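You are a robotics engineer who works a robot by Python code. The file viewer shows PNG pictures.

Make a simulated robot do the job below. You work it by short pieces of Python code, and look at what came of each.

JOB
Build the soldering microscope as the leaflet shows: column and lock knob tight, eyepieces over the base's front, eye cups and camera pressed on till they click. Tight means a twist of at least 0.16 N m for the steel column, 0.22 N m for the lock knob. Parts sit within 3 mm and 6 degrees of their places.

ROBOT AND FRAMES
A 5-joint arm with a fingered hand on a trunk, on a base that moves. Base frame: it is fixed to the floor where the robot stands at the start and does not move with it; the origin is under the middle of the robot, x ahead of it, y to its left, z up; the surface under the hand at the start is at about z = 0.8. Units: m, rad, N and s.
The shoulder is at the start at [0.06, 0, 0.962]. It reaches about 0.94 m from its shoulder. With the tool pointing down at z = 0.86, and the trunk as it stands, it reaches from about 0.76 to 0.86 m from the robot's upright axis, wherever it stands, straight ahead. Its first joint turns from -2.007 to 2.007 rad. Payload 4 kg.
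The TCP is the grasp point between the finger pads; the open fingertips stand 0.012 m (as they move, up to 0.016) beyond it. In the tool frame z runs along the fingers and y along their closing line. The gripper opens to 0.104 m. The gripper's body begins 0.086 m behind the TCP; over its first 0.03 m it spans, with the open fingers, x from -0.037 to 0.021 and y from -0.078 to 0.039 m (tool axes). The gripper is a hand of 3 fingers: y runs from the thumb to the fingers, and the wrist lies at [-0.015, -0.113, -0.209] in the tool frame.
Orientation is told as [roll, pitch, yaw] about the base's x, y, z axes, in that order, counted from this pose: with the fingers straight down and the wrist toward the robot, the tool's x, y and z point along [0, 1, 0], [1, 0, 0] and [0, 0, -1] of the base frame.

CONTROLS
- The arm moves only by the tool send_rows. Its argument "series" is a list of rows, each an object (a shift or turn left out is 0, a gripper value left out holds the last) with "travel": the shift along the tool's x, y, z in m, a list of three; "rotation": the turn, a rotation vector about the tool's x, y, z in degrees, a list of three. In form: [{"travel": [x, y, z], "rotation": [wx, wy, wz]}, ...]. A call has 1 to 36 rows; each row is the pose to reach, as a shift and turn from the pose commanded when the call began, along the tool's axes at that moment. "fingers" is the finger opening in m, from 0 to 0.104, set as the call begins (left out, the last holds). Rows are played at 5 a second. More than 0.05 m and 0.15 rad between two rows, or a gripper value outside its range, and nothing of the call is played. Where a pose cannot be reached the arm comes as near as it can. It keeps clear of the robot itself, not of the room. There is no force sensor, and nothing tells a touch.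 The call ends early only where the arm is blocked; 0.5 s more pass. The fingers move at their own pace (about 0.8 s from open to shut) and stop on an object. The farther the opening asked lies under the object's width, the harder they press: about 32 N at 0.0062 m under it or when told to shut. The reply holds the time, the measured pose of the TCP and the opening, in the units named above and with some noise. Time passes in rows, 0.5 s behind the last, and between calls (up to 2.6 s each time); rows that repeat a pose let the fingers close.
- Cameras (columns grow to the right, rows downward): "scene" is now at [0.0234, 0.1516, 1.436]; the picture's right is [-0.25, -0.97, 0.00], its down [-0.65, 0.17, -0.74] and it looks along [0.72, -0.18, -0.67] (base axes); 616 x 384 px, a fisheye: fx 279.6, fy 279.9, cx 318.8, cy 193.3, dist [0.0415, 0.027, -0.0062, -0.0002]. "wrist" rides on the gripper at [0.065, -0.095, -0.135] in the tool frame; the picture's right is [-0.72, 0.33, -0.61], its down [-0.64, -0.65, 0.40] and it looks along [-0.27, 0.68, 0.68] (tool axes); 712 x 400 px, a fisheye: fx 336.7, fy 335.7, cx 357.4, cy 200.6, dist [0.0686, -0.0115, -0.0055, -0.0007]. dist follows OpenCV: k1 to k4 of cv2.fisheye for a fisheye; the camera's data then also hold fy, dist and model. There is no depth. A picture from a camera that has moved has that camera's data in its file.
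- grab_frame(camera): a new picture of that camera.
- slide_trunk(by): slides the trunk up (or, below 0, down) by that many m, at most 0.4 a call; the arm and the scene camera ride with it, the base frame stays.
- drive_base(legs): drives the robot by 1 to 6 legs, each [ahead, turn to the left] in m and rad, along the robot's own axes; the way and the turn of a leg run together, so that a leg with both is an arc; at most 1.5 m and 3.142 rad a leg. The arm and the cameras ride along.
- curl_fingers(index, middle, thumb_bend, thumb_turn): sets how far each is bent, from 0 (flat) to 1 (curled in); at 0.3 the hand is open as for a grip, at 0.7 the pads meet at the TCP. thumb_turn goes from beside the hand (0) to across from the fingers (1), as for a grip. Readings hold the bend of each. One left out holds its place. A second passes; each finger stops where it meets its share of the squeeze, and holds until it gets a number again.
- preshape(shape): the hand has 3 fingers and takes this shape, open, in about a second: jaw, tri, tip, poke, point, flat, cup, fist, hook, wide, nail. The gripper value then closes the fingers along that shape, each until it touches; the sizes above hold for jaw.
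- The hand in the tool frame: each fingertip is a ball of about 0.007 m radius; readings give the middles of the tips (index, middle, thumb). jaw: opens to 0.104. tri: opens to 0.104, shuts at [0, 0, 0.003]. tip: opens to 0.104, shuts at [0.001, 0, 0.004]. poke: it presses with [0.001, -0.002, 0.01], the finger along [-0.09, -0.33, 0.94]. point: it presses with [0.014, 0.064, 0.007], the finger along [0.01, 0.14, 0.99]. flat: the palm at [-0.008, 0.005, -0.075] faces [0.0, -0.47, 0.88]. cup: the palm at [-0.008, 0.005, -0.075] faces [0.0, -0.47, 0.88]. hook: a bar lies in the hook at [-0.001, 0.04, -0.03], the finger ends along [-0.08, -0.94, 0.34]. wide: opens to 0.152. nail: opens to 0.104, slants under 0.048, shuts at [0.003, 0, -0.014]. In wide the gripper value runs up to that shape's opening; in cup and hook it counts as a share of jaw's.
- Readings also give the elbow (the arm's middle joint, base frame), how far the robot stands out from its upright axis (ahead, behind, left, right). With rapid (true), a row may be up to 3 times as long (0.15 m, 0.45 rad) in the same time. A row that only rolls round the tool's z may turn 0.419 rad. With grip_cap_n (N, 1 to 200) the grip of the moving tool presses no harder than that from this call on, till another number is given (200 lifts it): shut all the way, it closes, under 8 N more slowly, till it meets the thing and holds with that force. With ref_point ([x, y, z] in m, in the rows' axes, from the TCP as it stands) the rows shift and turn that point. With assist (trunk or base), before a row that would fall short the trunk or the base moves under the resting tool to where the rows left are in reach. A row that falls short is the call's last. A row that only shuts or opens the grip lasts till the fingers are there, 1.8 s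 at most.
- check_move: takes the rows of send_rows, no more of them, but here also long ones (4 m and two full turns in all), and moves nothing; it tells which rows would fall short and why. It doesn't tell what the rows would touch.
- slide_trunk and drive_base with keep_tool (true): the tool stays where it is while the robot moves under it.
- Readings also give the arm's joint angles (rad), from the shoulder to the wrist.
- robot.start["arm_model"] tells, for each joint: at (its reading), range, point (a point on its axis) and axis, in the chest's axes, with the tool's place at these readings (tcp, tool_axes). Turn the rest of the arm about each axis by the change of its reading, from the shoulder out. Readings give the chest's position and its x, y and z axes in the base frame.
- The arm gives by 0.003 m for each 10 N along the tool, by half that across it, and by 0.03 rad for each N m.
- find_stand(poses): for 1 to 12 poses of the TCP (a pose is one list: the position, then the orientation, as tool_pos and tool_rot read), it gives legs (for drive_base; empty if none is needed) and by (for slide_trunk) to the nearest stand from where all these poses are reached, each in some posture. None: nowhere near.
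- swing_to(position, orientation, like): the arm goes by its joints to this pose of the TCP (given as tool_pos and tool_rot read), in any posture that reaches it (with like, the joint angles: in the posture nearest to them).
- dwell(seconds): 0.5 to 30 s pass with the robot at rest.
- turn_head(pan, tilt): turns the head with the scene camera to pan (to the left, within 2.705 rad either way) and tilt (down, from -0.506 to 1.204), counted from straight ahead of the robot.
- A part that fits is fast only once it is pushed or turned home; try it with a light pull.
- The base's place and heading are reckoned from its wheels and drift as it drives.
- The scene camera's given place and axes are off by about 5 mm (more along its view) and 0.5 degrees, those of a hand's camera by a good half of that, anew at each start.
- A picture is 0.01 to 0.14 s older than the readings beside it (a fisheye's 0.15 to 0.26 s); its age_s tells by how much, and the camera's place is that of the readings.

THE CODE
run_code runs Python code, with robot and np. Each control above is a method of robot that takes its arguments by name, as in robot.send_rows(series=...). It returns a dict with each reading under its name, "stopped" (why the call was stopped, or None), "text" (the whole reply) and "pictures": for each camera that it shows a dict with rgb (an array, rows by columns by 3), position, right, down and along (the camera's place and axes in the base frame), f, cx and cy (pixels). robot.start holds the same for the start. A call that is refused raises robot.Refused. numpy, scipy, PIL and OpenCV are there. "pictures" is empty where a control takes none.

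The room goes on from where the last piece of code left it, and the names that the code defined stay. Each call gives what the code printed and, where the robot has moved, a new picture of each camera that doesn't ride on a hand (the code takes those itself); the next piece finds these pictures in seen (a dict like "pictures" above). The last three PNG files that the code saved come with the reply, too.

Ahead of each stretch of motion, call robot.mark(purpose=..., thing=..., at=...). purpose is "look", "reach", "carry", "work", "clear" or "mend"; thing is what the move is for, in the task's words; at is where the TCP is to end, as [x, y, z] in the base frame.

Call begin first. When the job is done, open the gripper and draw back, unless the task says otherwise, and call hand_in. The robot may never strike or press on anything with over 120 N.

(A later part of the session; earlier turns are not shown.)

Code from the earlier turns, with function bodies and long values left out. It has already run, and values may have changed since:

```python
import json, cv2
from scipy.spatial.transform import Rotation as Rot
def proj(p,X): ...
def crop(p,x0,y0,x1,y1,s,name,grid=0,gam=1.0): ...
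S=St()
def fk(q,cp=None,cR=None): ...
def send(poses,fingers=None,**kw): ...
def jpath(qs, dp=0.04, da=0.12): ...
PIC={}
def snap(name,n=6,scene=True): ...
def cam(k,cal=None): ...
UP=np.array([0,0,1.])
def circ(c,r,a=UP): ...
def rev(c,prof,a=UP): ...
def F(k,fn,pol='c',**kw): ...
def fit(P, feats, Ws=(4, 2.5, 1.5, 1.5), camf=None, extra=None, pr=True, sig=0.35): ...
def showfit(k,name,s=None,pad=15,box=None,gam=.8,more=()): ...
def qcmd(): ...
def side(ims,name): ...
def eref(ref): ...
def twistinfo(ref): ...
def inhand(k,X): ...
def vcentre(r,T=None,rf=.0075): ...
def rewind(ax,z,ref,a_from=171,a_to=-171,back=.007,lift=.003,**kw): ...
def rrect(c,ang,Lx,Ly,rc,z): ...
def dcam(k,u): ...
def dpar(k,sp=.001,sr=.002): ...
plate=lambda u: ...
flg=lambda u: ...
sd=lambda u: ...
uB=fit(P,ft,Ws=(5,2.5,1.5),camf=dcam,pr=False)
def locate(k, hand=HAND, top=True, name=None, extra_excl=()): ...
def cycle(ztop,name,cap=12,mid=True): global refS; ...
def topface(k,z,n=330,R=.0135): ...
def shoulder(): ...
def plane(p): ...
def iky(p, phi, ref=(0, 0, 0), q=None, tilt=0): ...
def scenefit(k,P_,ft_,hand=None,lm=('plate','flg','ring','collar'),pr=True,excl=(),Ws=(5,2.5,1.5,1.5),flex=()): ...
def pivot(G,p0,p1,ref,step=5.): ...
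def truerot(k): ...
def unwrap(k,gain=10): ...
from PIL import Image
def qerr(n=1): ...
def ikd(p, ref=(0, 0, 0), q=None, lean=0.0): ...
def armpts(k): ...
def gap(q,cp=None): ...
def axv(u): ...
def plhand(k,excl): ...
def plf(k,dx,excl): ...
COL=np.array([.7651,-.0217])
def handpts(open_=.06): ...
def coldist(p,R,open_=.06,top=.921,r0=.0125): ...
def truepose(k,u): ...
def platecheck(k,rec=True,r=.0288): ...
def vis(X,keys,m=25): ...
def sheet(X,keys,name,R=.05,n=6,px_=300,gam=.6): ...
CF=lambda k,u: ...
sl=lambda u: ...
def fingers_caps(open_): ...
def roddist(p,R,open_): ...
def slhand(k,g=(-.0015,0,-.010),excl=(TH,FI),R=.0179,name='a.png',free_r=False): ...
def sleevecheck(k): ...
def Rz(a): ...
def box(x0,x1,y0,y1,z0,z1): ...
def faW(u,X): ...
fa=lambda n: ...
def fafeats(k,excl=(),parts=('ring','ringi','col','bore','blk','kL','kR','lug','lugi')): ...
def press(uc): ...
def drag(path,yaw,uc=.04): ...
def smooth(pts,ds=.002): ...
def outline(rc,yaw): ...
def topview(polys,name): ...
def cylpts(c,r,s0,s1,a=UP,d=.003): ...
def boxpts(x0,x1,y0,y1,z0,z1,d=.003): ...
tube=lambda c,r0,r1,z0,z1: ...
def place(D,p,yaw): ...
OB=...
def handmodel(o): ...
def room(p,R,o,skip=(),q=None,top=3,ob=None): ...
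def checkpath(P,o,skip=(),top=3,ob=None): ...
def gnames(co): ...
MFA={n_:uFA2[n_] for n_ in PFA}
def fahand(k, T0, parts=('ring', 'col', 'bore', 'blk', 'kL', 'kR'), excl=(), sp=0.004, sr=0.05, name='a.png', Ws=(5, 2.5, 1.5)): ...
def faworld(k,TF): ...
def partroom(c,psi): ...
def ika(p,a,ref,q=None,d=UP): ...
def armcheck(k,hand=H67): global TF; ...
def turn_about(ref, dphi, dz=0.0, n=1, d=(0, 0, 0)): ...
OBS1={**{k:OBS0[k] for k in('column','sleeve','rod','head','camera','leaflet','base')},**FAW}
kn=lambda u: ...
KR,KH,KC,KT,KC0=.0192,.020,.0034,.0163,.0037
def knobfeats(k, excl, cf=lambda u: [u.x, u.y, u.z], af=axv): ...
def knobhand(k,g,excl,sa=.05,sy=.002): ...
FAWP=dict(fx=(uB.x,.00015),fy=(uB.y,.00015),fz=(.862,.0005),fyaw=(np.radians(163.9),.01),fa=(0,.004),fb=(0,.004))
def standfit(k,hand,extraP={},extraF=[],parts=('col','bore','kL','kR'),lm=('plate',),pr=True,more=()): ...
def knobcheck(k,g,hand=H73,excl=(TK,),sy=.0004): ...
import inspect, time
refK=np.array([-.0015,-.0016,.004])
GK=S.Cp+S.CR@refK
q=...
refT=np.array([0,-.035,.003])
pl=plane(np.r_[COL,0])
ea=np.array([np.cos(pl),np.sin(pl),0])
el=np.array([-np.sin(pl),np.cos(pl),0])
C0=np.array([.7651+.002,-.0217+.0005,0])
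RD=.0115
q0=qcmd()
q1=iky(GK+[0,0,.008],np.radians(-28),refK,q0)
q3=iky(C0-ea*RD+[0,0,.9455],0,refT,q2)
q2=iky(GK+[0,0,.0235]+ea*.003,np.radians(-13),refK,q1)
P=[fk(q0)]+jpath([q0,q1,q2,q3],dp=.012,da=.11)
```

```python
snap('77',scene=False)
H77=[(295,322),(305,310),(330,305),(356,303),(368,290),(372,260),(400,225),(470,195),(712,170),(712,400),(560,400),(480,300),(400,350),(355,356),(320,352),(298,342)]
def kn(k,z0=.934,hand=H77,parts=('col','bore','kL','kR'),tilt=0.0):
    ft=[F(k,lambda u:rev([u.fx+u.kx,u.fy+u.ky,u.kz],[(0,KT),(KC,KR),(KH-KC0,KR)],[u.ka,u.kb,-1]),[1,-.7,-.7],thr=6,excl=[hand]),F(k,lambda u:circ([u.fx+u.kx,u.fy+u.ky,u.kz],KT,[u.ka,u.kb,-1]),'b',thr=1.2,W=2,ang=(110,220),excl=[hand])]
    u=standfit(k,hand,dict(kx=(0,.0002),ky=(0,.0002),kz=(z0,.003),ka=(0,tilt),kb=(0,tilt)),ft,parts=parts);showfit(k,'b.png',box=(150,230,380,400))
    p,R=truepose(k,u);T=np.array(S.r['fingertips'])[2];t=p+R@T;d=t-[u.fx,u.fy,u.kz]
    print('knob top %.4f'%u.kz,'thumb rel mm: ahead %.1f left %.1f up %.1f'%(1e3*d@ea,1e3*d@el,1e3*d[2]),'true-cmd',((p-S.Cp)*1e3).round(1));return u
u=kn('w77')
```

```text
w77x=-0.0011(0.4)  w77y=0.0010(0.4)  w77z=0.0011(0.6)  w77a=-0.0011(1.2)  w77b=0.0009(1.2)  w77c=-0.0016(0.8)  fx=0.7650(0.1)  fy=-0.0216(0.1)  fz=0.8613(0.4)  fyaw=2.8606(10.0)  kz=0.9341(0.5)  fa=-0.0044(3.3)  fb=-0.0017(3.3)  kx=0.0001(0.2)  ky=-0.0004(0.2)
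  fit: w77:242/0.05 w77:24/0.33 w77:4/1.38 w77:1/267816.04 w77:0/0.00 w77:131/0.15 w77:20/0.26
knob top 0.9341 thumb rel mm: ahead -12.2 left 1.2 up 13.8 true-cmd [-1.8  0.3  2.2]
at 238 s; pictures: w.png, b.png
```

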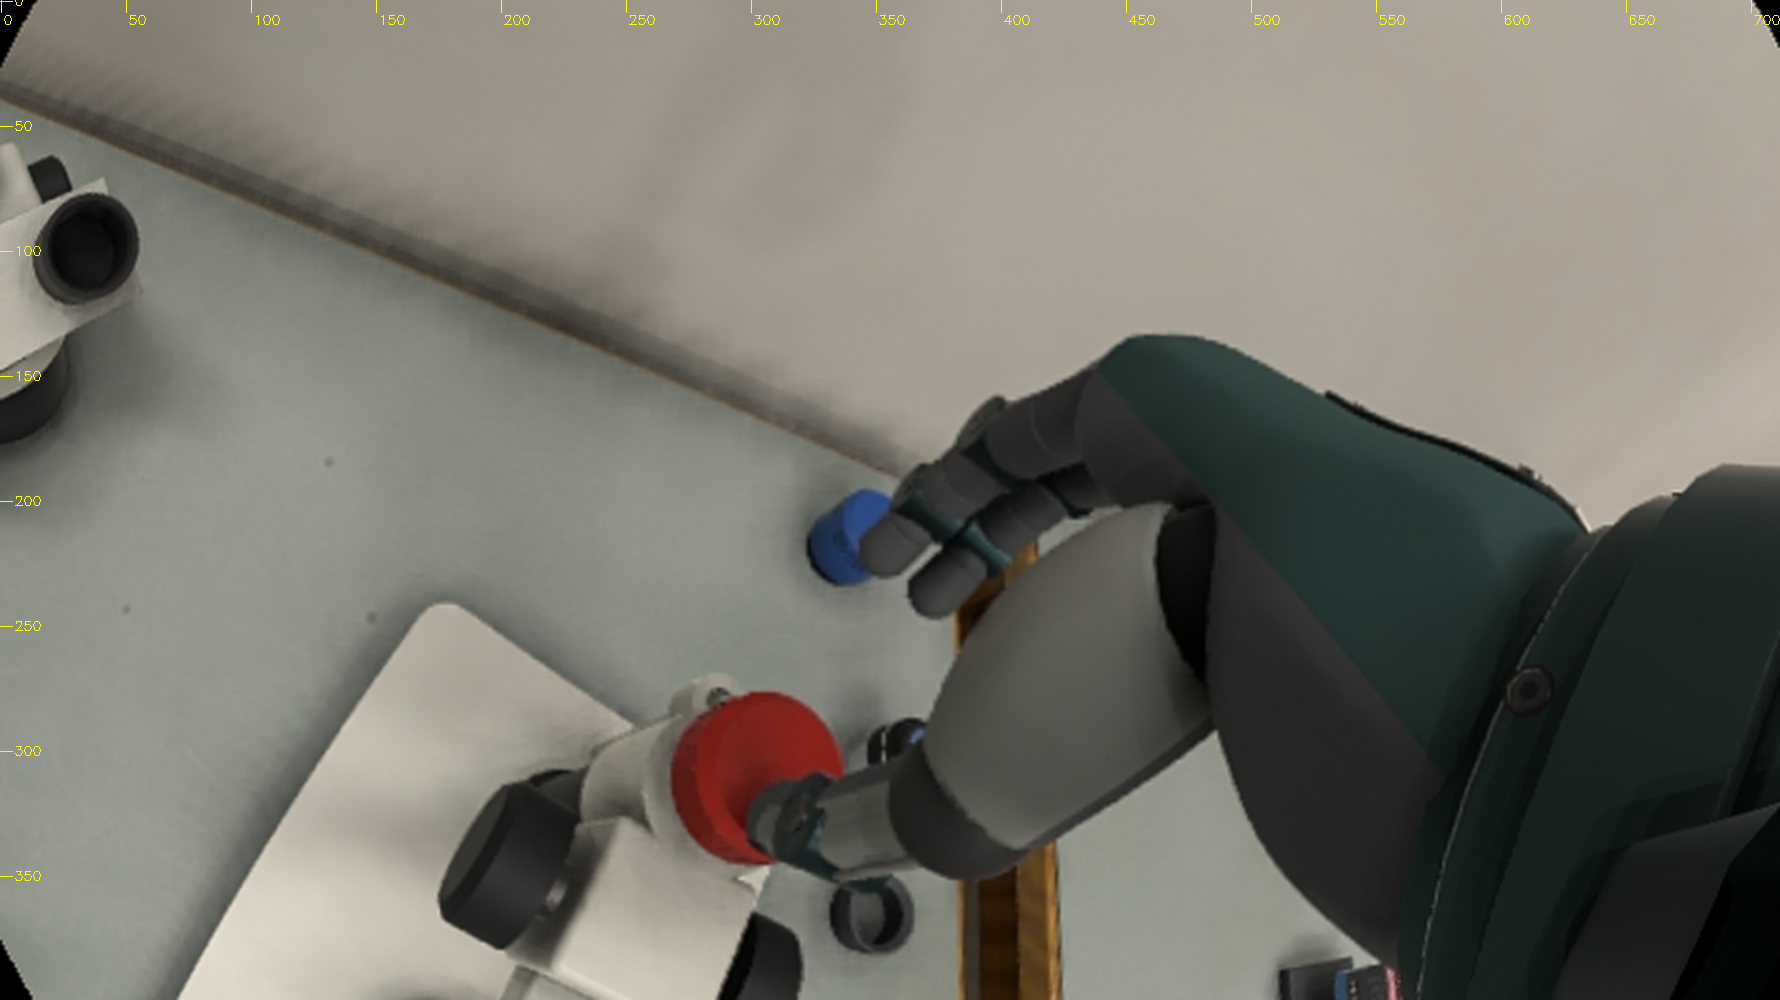

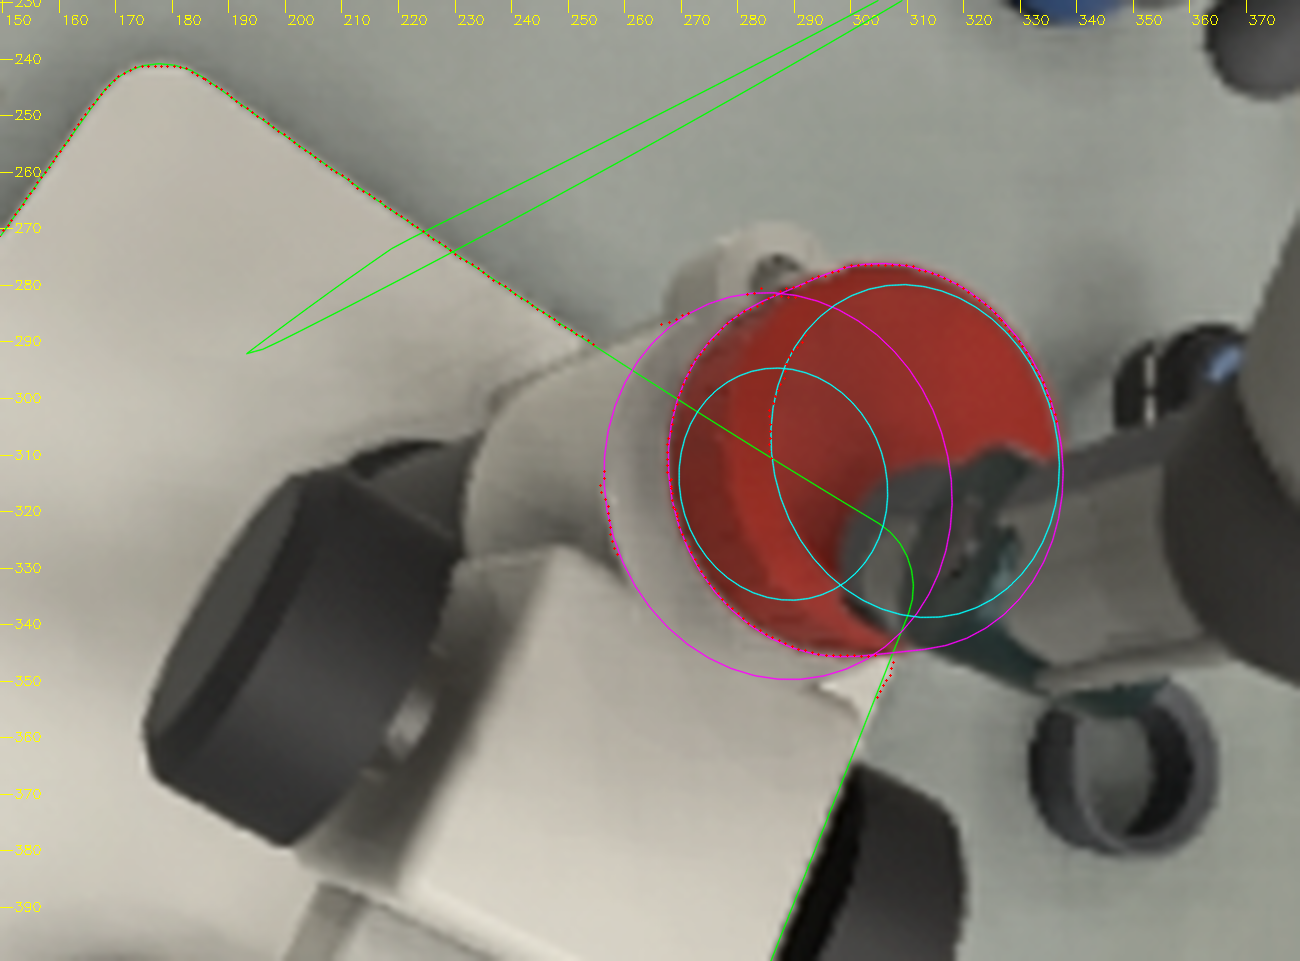

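```python
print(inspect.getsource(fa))
for n in list(globals()):
    f=globals()[n]
    if inspect.isfunction(f):
        names=set(f.__code__.co_names)
        for c in f.__code__.co_consts:
            if inspect.iscode(c): names|=set(c.co_names)
        x=names&{'kn','ea','el','pl','C0','RD','GK','refK','refT','P','q0','q1','q2','q3','u','r','f','n'}
        if x: print(n,x)
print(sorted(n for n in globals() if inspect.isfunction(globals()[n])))
```

```text
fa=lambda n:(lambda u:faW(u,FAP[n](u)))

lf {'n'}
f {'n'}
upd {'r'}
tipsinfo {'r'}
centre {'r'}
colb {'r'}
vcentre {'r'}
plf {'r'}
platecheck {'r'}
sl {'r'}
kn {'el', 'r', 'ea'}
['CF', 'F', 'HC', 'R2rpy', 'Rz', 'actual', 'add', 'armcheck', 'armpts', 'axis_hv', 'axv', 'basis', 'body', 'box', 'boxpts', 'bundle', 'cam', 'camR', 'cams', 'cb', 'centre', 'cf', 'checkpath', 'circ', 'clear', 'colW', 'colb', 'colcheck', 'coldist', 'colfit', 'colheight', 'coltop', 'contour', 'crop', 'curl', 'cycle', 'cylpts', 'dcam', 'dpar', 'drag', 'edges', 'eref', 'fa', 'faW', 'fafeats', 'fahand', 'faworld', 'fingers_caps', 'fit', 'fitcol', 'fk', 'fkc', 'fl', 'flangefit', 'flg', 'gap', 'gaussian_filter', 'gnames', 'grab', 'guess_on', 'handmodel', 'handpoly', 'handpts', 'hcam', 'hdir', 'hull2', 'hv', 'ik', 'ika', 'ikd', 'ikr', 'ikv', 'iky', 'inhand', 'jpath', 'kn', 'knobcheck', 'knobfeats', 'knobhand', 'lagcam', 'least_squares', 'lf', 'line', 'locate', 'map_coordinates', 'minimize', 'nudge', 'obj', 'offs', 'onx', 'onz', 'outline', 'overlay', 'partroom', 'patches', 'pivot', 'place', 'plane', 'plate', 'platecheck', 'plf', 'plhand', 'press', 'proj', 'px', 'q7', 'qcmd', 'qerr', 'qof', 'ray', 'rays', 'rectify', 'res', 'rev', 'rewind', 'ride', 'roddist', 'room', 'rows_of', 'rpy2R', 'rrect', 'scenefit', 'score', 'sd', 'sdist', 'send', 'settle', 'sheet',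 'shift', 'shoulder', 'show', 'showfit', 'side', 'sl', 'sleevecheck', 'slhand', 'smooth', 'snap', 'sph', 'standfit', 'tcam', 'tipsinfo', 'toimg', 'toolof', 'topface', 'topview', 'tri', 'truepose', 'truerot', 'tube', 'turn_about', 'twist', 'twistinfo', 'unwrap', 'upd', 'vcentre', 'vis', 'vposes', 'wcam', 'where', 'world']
at 238 s; pictures: none, as the robot has not moved
```

```python
def kn(k,z0=.934,hand=H77,parts=('col','kL','kR'),tilt=0.0,bx=(150,230,380,400)):
    c=lambda u:[u.fx+u.nx,u.fy+u.ny,u.nz];a=lambda u:[u.na,u.nb,-1];KB=lambda u:rev(c(u),[(0,KT),(KC,KR),(KH-KC0,KR)],a(u))
    ft=[F(k,KB,[1,-.7,-.7],thr=6,excl=[hand]),F(k,lambda u:circ(c(u),KT,a(u)),'b',thr=1.2,W=2,ang=(110,220),excl=[hand])]
    u=standfit(k,hand,dict(nx=(0,.0002),ny=(0,.0002),nz=(z0,.003),na=(0,tilt),nb=(0,tilt)),ft,parts=parts,more=[cv2.convexHull(proj(cam(k),rev([COL[0],COL[1],z0+.001],[(0,.021),(.02,.021)],-UP)).astype(np.float32))[:,0]]);showfit(k,'b.png',box=bx)
    p,R=truepose(k,u);T=np.array(S.r['fingertips'])[2];t=p+R@T;d=t-[u.fx,u.fy,u.nz]
    print('knob top %.4f'%u.nz,'above collar %.1f'%(1e3*(u.nz-KH-u.fz-.046)),'thumb rel mm: ahead %.1f left %.1f up %.1f'%(1e3*d@ea,1e3*d@el,1e3*d[2]),'true-cmd',((p-S.Cp)*1e3).round(1));return u
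u=kn('w77',parts=('kL','kR'))
```

```text
w77x=-0.0012(0.4)  w77y=0.0009(0.4)  w77z=0.0003(0.4)  w77a=-0.0011(1.2)  w77b=-0.0001(1.2)  w77c=-0.0017(0.8)  fx=0.7650(0.1)  fy=-0.0216(0.1)  fz=0.8619(0.4)  fyaw=2.8466(3.5)  fa=-0.0024(3.6)  fb=0.0000(3.5)  nx=0.0001(0.1)  ny=-0.0004(0.2)  nz=0.9335(0.5)
  fit: w77:240/0.05 w77:35/0.16 w77:52/0.15 w77:131/0.18 w77:20/0.26
knob top 0.9335 above collar 5.6 thumb rel mm: ahead -12.1 left 1.1 up 13.7 true-cmd [-1.8  0.2  1.5]
at 238 s; pictures: b.png
```

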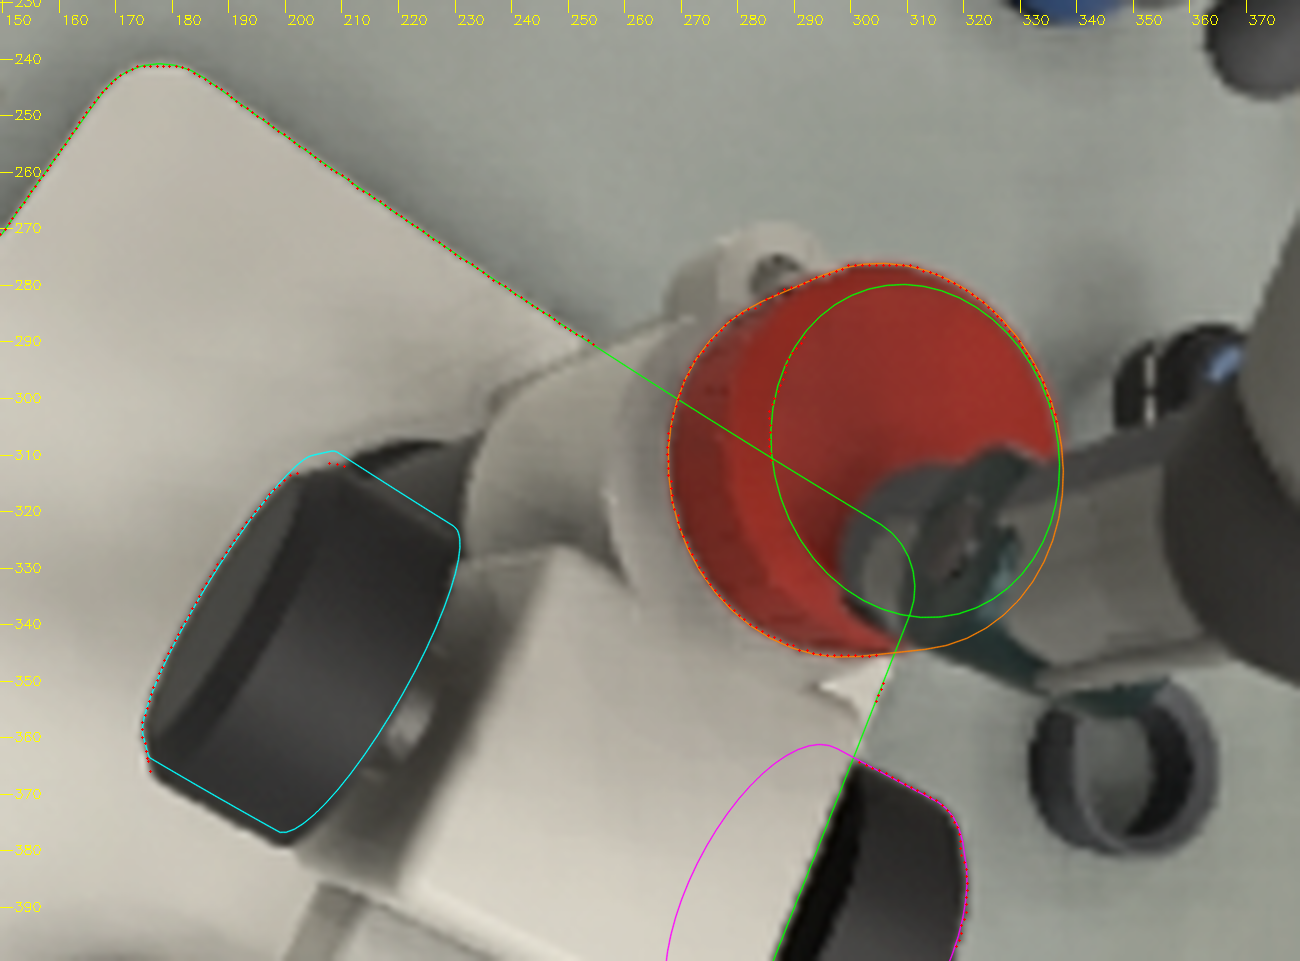

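```python
CD=(S.Cp+S.CR@refT)+ea*.0121-el*.0008;CD[2]=0;ZD=.9455-.0082
def dial(a0,a1,z0,z1,pre=[],R_=.012,step=24):
    n=int(np.ceil(abs(a1-a0)/step));s=np.linspace(0,1,n+1)[1:];q=qcmd();P=[]
    pt=lambda a,z:CD+R_*(np.cos(np.radians(a))*ea+np.sin(np.radians(a))*el)+[0,0,z]
    for X in [pt(a0,z) for z in pre]+[pt(a0+(a1-a0)*t,z0+(z1-z0)*t) for t in s]: q=iky(X,0,refT,q);P.append(fk(q))
    robot.mark(purpose='work',thing='lock knob',at=P[-1][0].tolist())
    r=send(P);twistinfo(refT);return r
r=dial(176,-180,ZD,ZD-.0008,pre=[ZD+.0035,ZD+.0008,ZD],step=20);snap('78',scene=False);u=kn('w78',parts=('kL','kR'))
```

```text
t 242.3 stop None pos [0.7881, -0.0304, 0.9428] rpy [-0.019, 0.004, -0.347] open 0.0582 bend [0.49, 0.48, 0.46, 1.0] q [0.386, 0.607, 0.0, 2.152, 0.0, -0.26, -0.035] chest [0.253, 0.1407, 1.2086] xyh [0.2531, 0.1411, 0.013]
  err mm [-0.9 -0.5  3.3] deg [ 0.16  0.19 -0.03]
ref [ 0.7533 -0.0199  0.9405] err mm [-2.8 -1.8  4. ] rot err mrad [0.7 3.9 0.9] dq7 -0.0014
t 242.3 bend [0.49, 0.48, 0.46, 1.0] open 0.0582 tips [[0.0059, 0.0348, 0.0041], [-0.0109, 0.0354, 0.005], [-0.002, -0.0378, 0.0032]] h [ 0.0253  0.0253 -0.0321] v [ 0.0242  0.0253 -0.0202]
w78x=0.0003(0.4)  w78y=0.0002(0.4)  w78z=-0.0006(0.5)  w78a=-0.0009(1.2)  w78b=-0.0016(1.2)  w78c=-0.0066(0.8)  fx=0.7650(0.1)  fy=-0.0216(0.1)  fz=0.8623(0.4)  fyaw=2.8464(3.7)  fa=-0.0027(3.7)  fb=0.0009(3.5)  nx=0.0000(0.1)  ny=-0.0004(0.2)  nz=0.9338(0.5)
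  fit: w78:242/0.06 w78:38/0.18 w78:51/0.13 w78:133/0.12 w78:26/0.12
knob top 0.9338 above collar 5.5 thumb rel mm: ahead -14.5 left -4.6 up 6.1 true-cmd [-3.  -2.1  3.4]
at 242 s; pictures: scene, w.png, b.png
```

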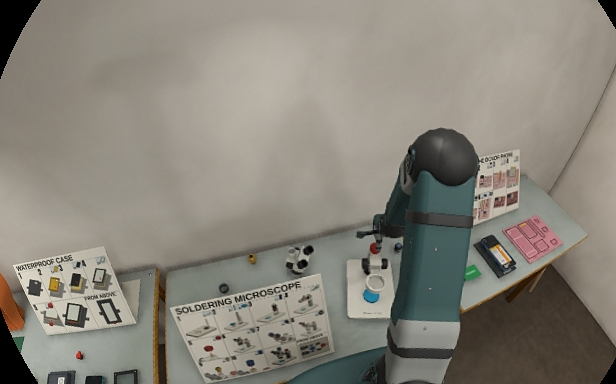

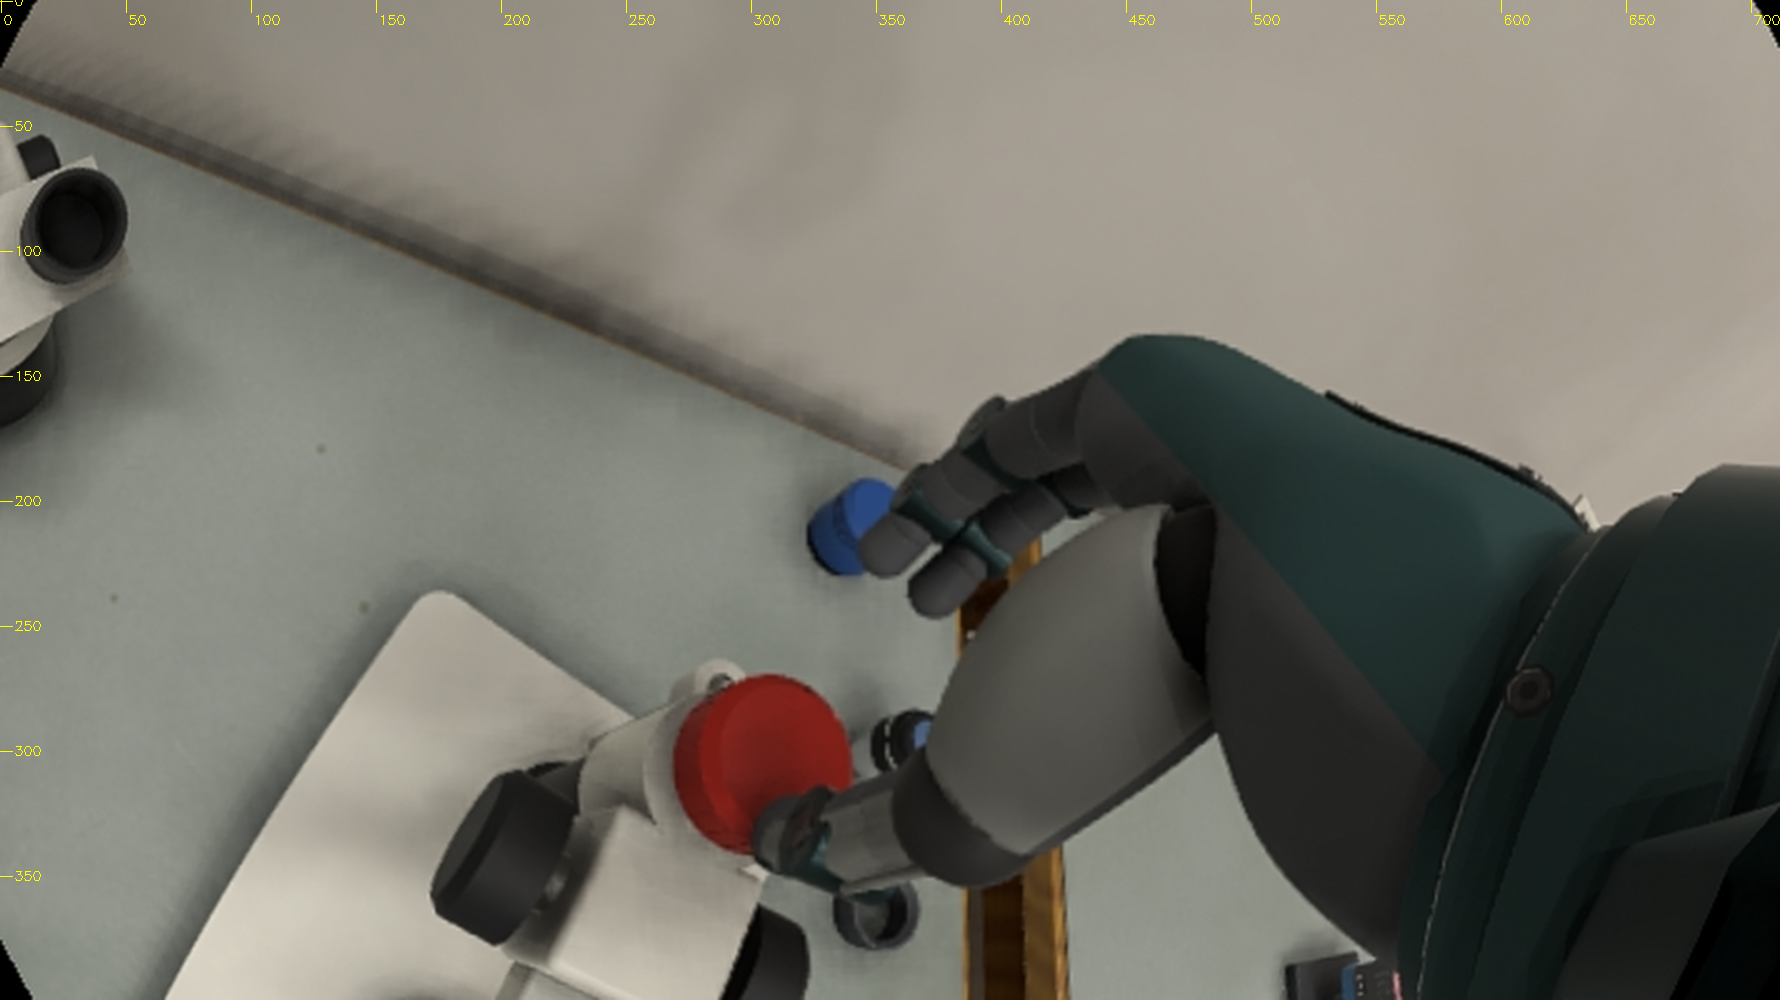

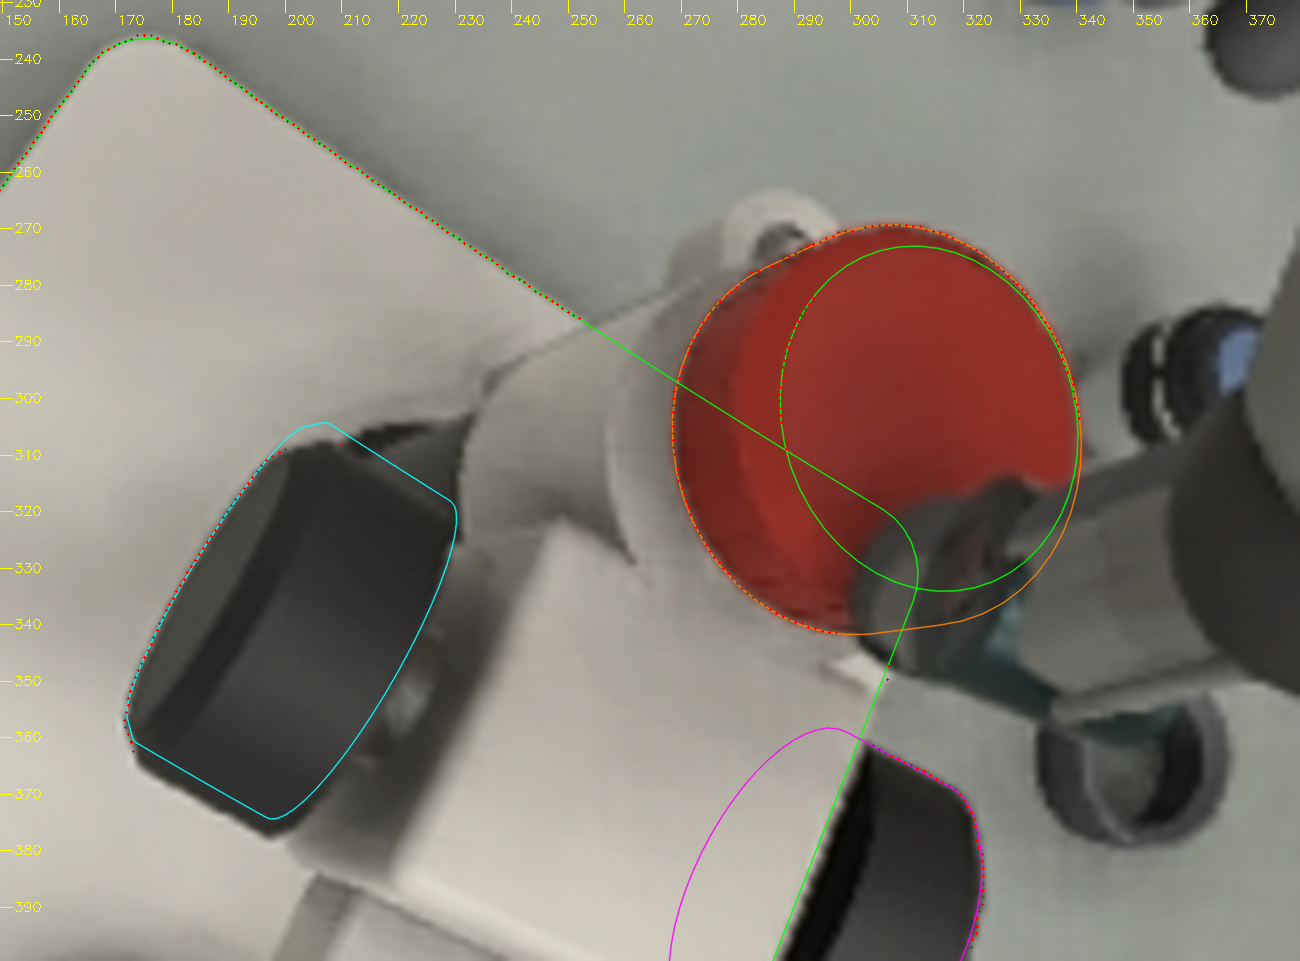

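```python
def knobwrap(k,u,a0=20,a1=380):
    c=dcam(k,u);A=np.radians(np.arange(a0,a1,.25));prof=[(0,r_) for r_ in np.arange(.008,KT,.00015)]+[(s*KC,KT+s*(KR-KT)) for s in np.arange(0,1,.035)]+[(z_,KR) for z_ in np.arange(KC,KH,.00015)]
    X=np.array([[np.c_[u.fx+u.nx+r_*np.cos(A),u.fy+u.ny+r_*np.sin(A),np.full(len(A),u.nz-z_)] for z_,r_ in prof]])[0]
    uv=proj(c,X.reshape(-1,3)).astype(np.float32).reshape(X.shape[0],X.shape[1],2);im=cv2.remap(c['rgb'],uv[...,0],uv[...,1],cv2.INTER_CUBIC)[...,0].astype(float)
    im=im/cv2.GaussianBlur(im,(0,0),sigmaX=25,sigmaY=2);return np.clip(128+(im-1)*900,0,255).astype(np.uint8)
UK={}
UK['w78']=u;UK['w77']=kn('w77',parts=('kL','kR'))
Image.fromarray(np.vstack([np.pad(knobwrap(k,UK[k]),((0,10),(0,0))) for k in('w77','w78')])).save('a.png')
side([crop(cam(k),255,255,350,355,9,None,0,.7) for k in('w77','w78')],'c.png')
sheet([COL[0],COL[1],.915],['w%d'%i for i in range(62,77) if 'w%d'%i in PIC],'b.png',R=.04,n=5,px_=370)
```

```text
w77x=-0.0012(0.4)  w77y=0.0009(0.4)  w77z=0.0003(0.4)  w77a=-0.0011(1.2)  w77b=-0.0001(1.2)  w77c=-0.0017(0.8)  fx=0.7650(0.1)  fy=-0.0216(0.1)  fz=0.8619(0.4)  fyaw=2.8466(3.5)  fa=-0.0024(3.6)  fb=0.0000(3.5)  nx=0.0001(0.1)  ny=-0.0004(0.2)  nz=0.9335(0.5)
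  fit: w77:240/0.05 w77:35/0.16 w77:52/0.15 w77:131/0.18 w77:20/0.26
knob top 0.9335 above collar 5.6 thumb rel mm: ahead -14.2 left -1.2 up 13.6 true-cmd [-1.6  1.  10.5]
at 242 s; pictures: a.png, c.png, b.png
```

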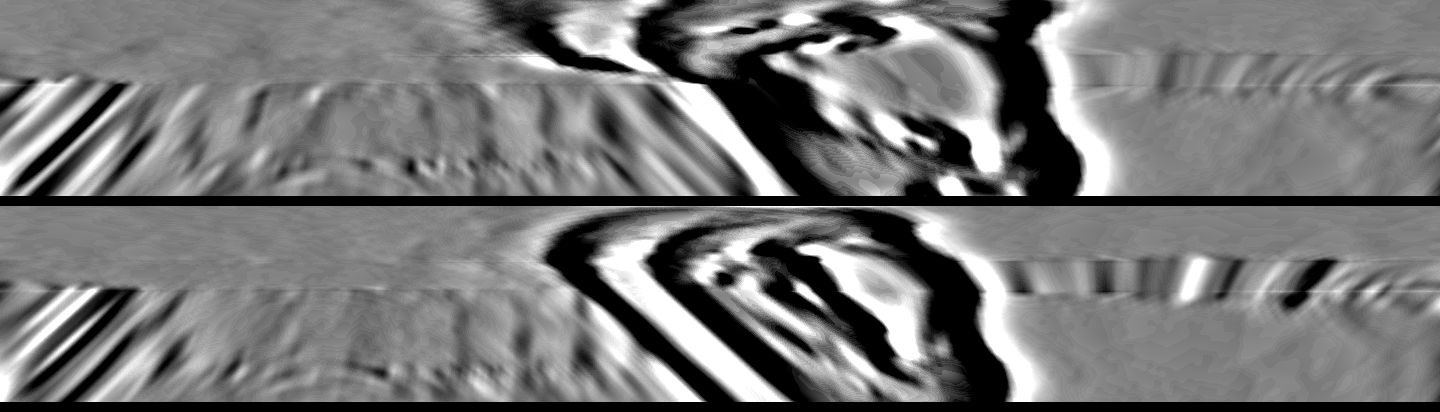

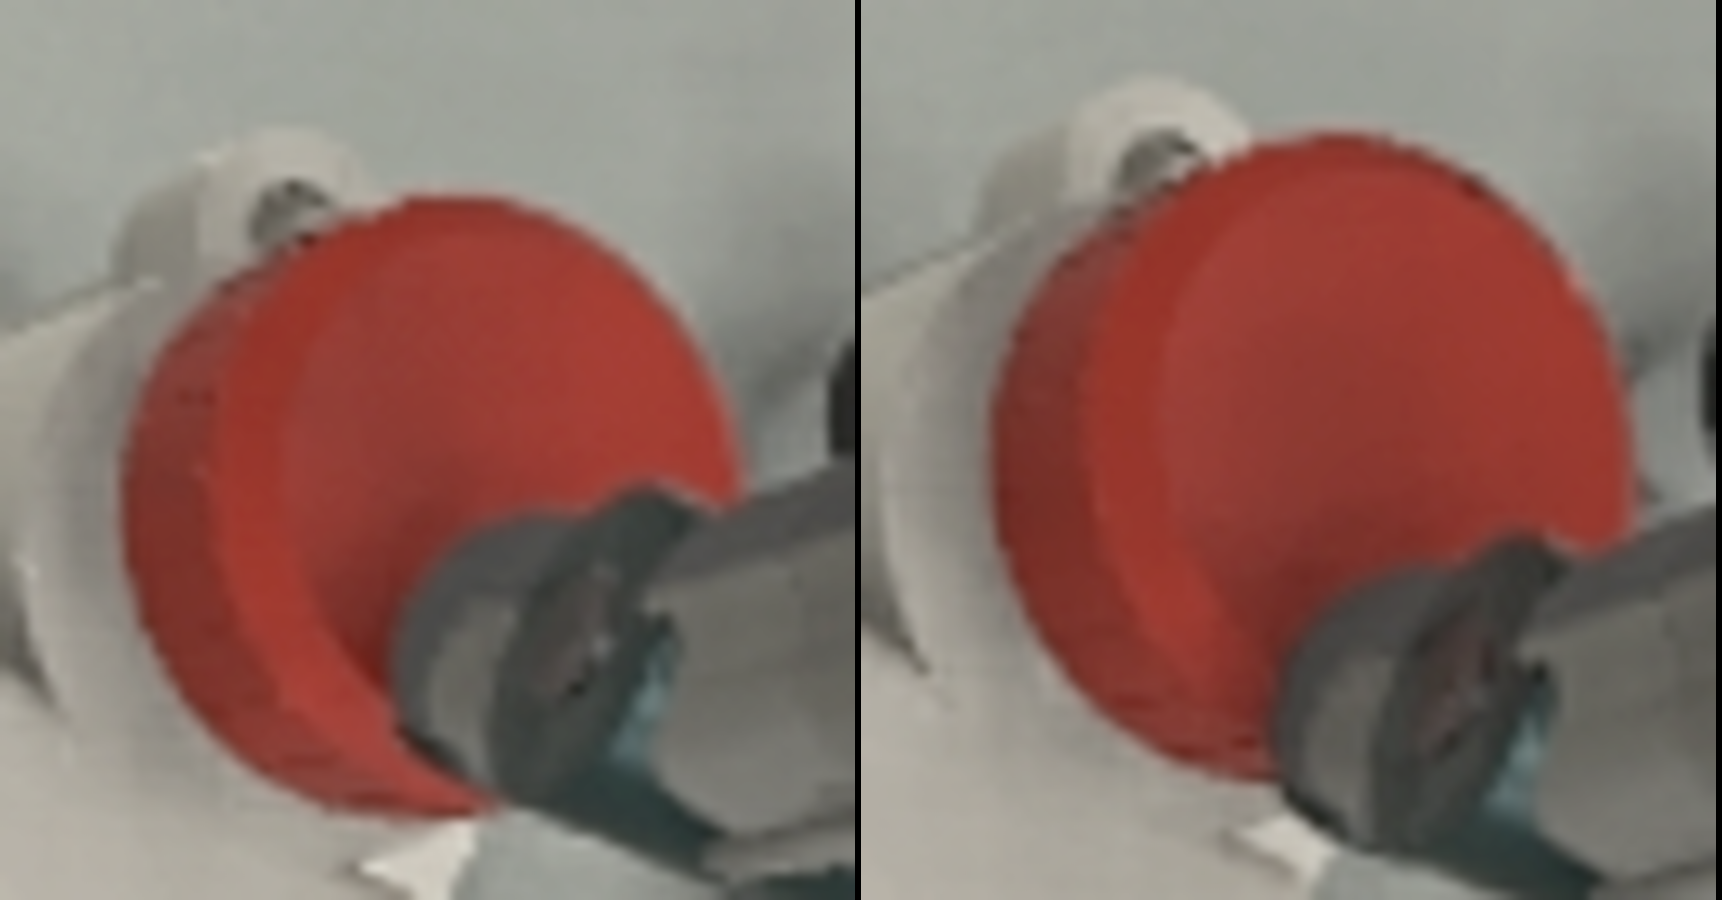

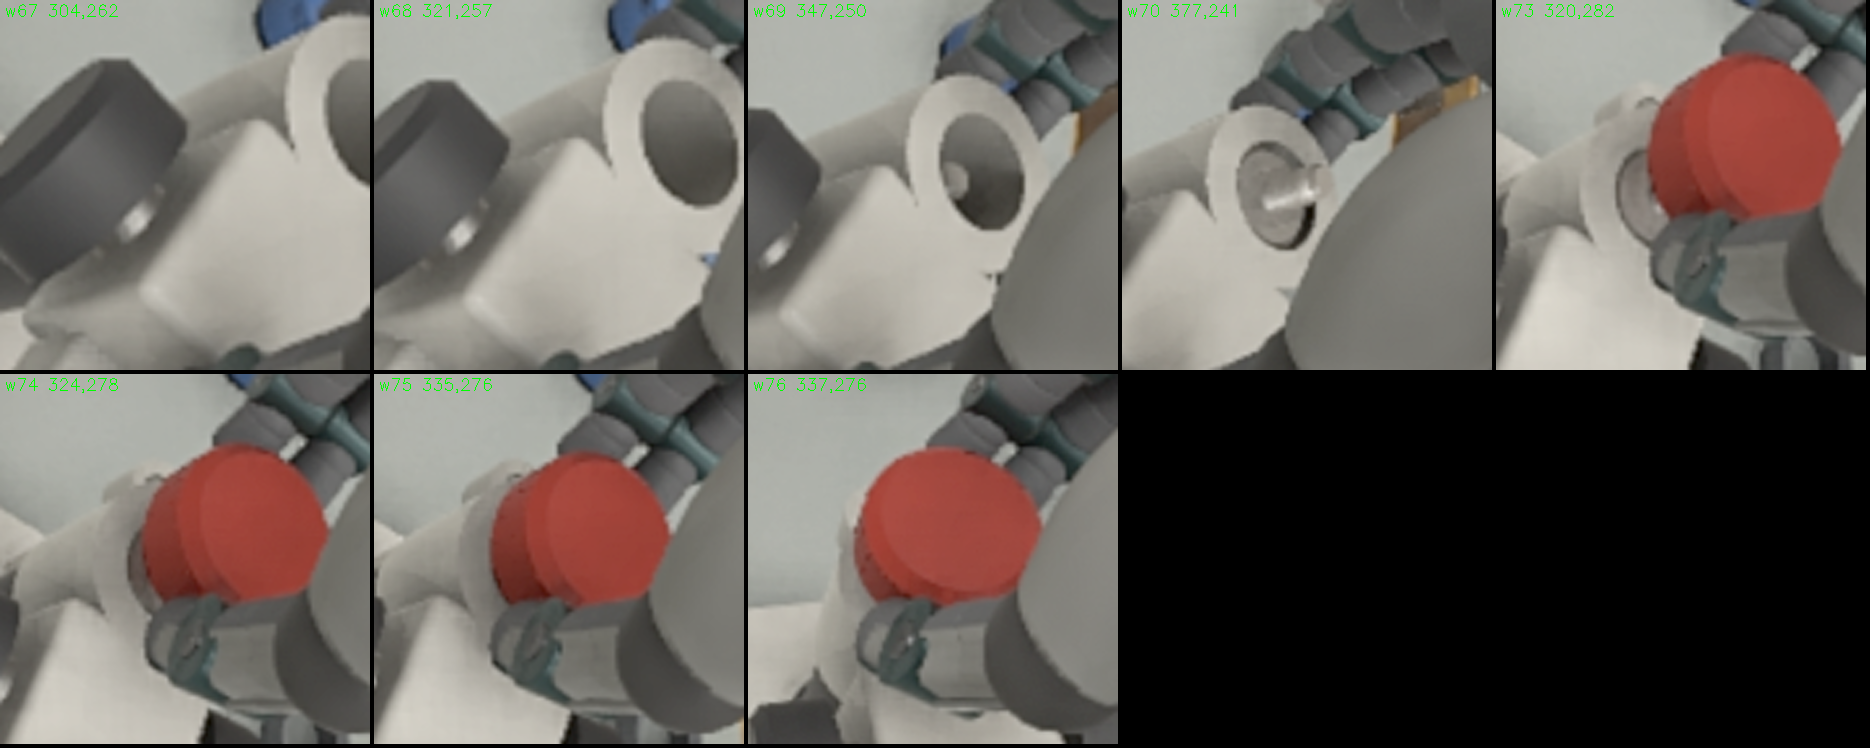

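```python
def knj(keys,z0=.9335,hand=H77,zs=None):
    P={n_:(v_,0) for n_,v_ in uB.items() if n_[0]!='w' and not n_.startswith('top')};P.update({n_:(v_,0) for n_,v_ in MFA.items()});P.update(FAWP);P['fz']=(.862,0);P['fyaw']=(2.8465,.005)
    P.update(nx=(0,.0005),ny=(0,.0005),nr=(0,.0002),kr=(MFA['kr'],.0005),k1=(MFA['k1'],.0005),ku=(MFA['ku'],.0005),kz=(MFA['kz'],.0005));ft=[]
    for i,k in enumerate(keys):
        z_=zs[i] if zs else z0;P.update(dpar(k,.0015,.004));P['n'+k]=(z_,.003)
        c=lambda u,k=k:[u.fx+u.nx,u.fy+u.ny,u['n'+k]];KB=lambda u,c=c:rev(c(u),[(0,KT+u.nr),(KC,KR+u.nr),(KH-KC0,KR+u.nr)],-UP)
        hull=cv2.convexHull(proj(cam(k),rev([COL[0],COL[1],z_+.001],[(0,.021),(.02,.021)],-UP)).astype(np.float32))[:,0]
        ft+=[F(k,plate,'b',excl=[hand,hull],thr=6,occ=[fa('colB'),fa('blkB'),fa('kL'),fa('kR'),fa('neck'),fa('ring'),fa('lug')]),F(k,KB,[1,-.7,-.7],thr=6,excl=[hand]),F(k,lambda u,c=c:circ(c(u),KT,-UP),'b',thr=1.2,W=2,ang=(110,220),excl=[hand]),
             F(k,fa('kL'),'d',thr=10,excl=[hand],occ=[fa('blkB'),fa('colB')]),F(k,fa('kR'),'d',thr=10,excl=[hand],occ=[fa('blkB'),fa('colB')]),F(k,fa('col'),'c',thr=3,ang=(150,200),excl=[hand],occ=[KB])]
    return fit(P,ft,Ws=(4,2,1.5),camf=dcam)
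u=knj(['w77','w78']);showfit('w78','b.png',box=(150,230,380,400));print(u.nw77,u.nw78)
```

```text
fx=0.7649(0.1)  fy=-0.0215(0.1)  fyaw=2.8564(3.1)  ku=0.0371(0.2)  kz=0.0237(0.4)  kr=0.0192(0.1)  k1=0.0422(0.1)  fa=-0.0025(3.1)  fb=-0.0037(3.5)  nx=0.0004(0.3)  ny=-0.0006(0.3)  nr=-0.0001(0.1)  w77x=-0.0005(0.5)  w77y=0.0006(0.4)  w77z=0.0011(0.5)  w77a=0.0002(1.4)  w77b=0.0025(1.5)  w77c=-0.0018(0.8)  nw77=0.9340(0.7)  w78x=0.0012(0.5)  w78y=-0.0004(0.4)  w78z=-0.0005(0.5)  w78a=0.0011(1.4)  w78b=0.0008(1.5)  w78c=-0.0078(0.8)  nw78=0.9339(0.7)
  fit: w77:239/0.05 w77:130/0.11 w77:20/0.20 w77:34/0.12 w77:68/0.14 w77:22/0.12 w78:244/0.04 w78:132/0.10 w78:27/0.15 w78:36/0.13 w78:69/0.11 w78:23/0.12
0.9340410006760882 0.933884375702001
at 242 s; pictures: b.png
```

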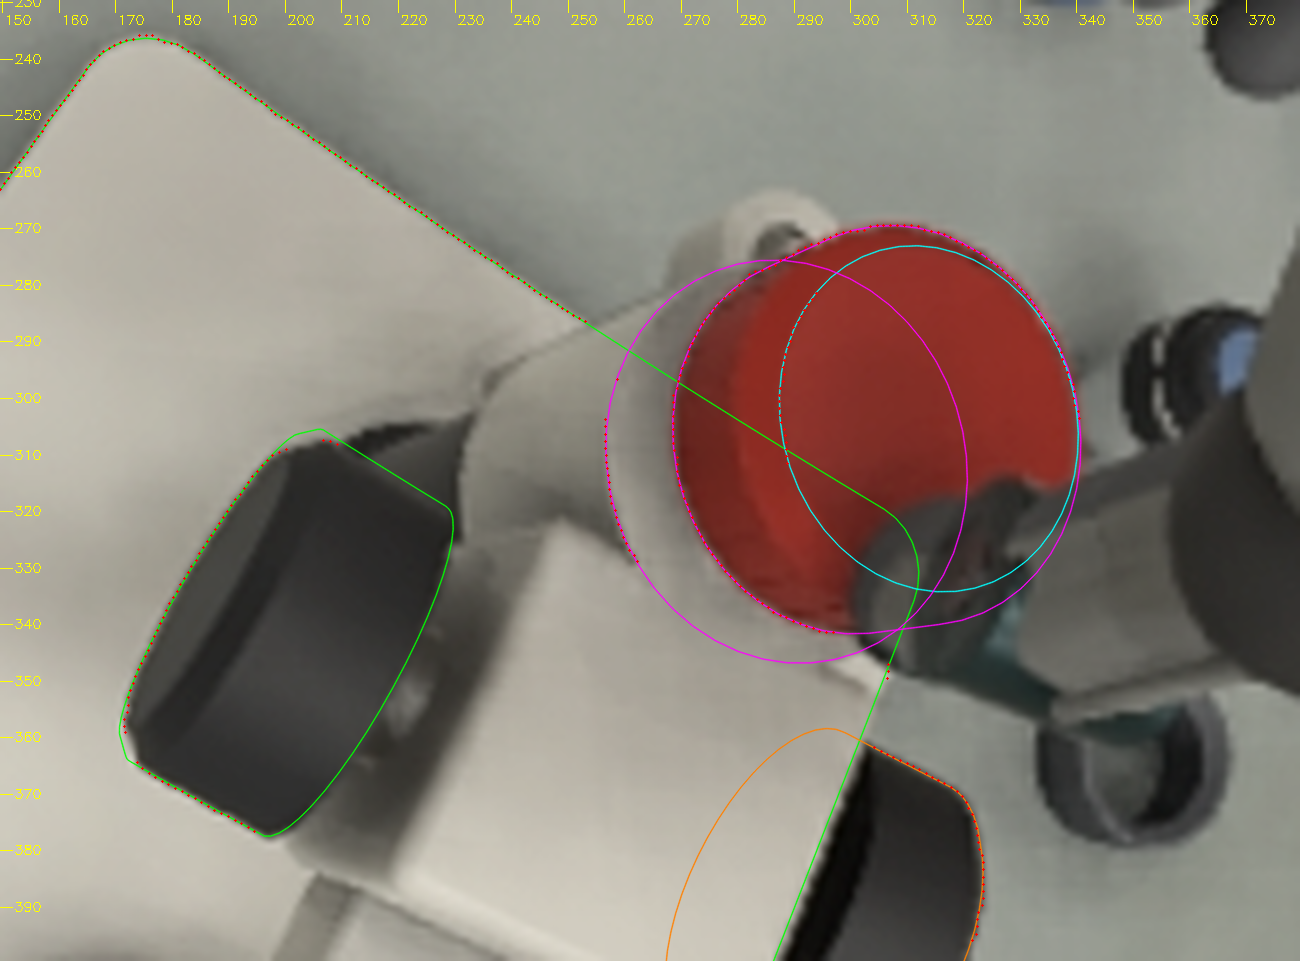

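```python
GK=np.array([.7668,-.0222,.9232]);PH=42
def phis(a0,a1,mx,G):
    # headings with about equal tool turn per row, eased at both ends
    A=np.linspace(a0,a1,43);q=qcmd();Rs=[]
    for a in A: q=iky(G,np.radians(a),refK,q);Rs.append(fk(q)[1])
    c=np.r_[0,np.cumsum([Rot.from_matrix(u.T@v).magnitude() for u,v in zip(Rs[:-1],Rs[1:])])]
    n=int(np.ceil(c[-1]/mx+1));w=np.ones(n);w[0]=w[-1]=.5;return np.interp(np.cumsum(w)/w.sum()*c[-1],c,A)
def kposes(A,Z):
    q=qcmd();P=[]
    for a,z in zip(A,np.broadcast_to(Z,len(A))): q=iky(np.r_[GK[:2],z],np.radians(a),refK,q);P.append(fk(q))
    return P
q0=qcmd();X0=S.Cp+S.CR@refK
q1=iky(X0+[0,0,.008],np.radians(2),refK,q0);q2=iky(GK+[0,0,.021]+ea*.004,np.radians(20),refK,q1);q3=iky(GK+[0,0,.010],np.radians(35),refK,q2);q4=iky(GK,np.radians(PH),refK,q3)
P=jpath([q0,q1,q2,q3,q4],dp=.01,da=.13)
OB['knobS']=cylpts(COL[:2],.0192,.914,.934) if 'cylpts' in globals() and len(inspect.signature(cylpts).parameters)>=4 else None
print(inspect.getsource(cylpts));print(OB.keys(),OBS1.keys())
```

```text
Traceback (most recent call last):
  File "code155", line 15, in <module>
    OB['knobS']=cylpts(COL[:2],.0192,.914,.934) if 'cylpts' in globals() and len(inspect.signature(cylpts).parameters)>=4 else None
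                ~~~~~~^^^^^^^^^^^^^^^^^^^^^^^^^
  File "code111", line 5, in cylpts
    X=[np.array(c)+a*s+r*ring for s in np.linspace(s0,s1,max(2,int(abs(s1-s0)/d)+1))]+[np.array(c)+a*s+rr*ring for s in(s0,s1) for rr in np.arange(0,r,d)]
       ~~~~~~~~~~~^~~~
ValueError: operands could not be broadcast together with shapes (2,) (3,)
at 242 s; pictures: none, as the robot has not moved
```

```python
print(OB.keys(),OBS1.keys())
OBK=dict(OBS1);OBK['knob']=cylpts([COL[0]+.0018,COL[1],0],.0192,.9125,.9325)
checkpath(P,.056,ob=OBK)
print()
for ph in(45,20,0,-20,-45):
    q=iky(GK-[0,0,.0045],np.radians(ph),refK,q4);print(ph,room(*fk(q),.045,('knob',),q,4,OBS1),gap(q),q.round(2))
```

```text
dict_keys(['column', 'sleeve', 'rod', 'head', 'camera', 'leaflet', 'collar', 'block', 'knobs', 'ring', 'lug']) dict_keys(['column', 'sleeve', 'rod', 'head', 'camera', 'leaflet', 'base', 'collar', 'block', 'knobs', 'ring', 'lug'])
[ 0.789 -0.03   0.944] knob-thumb 0.5 | column-thumb 12.9 | collar-thumb 25.0
[ 0.787 -0.028  0.95 ] knob-thumb 6.4 | column-thumb 19.1 | collar-thumb 30.8
[ 0.781 -0.025  0.95 ] knob-thumb 6.4 | column-thumb 21.6 | collar-thumb 30.8
[ 0.776 -0.023  0.949] knob-thumb 7.0 | column-thumb 24.1 | block-thumb 29.7
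[ 0.771 -0.021  0.947] knob-thumb 8.4 | column-thumb 26.1 | block-thumb 28.3
[ 0.769 -0.019  0.944] knob-thumb 8.2 | block-thumb 24.9 | column-thumb 25.6
[ 0.768 -0.019  0.939] knob-thumb 7.1 | block-thumb 20.4 | collar-thumb 22.5
[ 0.768 -0.019  0.935] knob-thumb 6.5 | block-thumb 16.7 | collar-thumb 18.9
[ 0.767 -0.018  0.929] knob-thumb 6.4 | block-thumb 10.5 | collar-thumb 13.4
[ 0.767 -0.018  0.925] knob-thumb 6.5 | block-thumb 7.1 | collar-thumb 10.7

45 block-thumb 2.4 | collar-thumb 3.9 | column-thumb 11.5 | knobs-thumb 11.9 joint [0.6083 0.0521 1.0845] fore 0.1629 neck 0.1577 [ 0.31  0.73  0.    2.36  0.   -0.9  -0.99]
20 block-thumb 3.4 | collar-thumb 4.4 | column-thumb 11.8 | knobs-thumb 17.6 joint [0.6548 0.0214 1.1277] fore 0.2020 neck 0.1969 [ 0.35  0.64  0.    2.24  0.   -0.42 -0.43]
0 block-thumb 3.7 | collar-thumb 4.8 | column-thumb 12.1 | knobs-thumb 20.0 joint [0.6584 0.0069 1.1321] fore 0.2167 neck 0.2120 [ 0.38  0.63  0.    2.21  0.   -0.35 -0.03]
-20 block-thumb 4.1 | collar-thumb 5.2 | column-thumb 12.4 | knobs-thumb 14.5 joint [0.6414 0.0021 1.1232] fore 0.2174 neck 0.2138 [ 0.41  0.64  0.    2.25  0.   -0.43  0.37]
-45 block-thumb 4.6 | collar-middle 5.5 | column-thumb 13.0 | knobs-thumb 14.2 joint [0.5865 0.0167 1.074 ] fore 0.1986 neck 0.1971 [ 0.44  0.76  0.    2.37  0.   -0.9   0.94]
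at 242 s; pictures: none, as the robot has not moved
```

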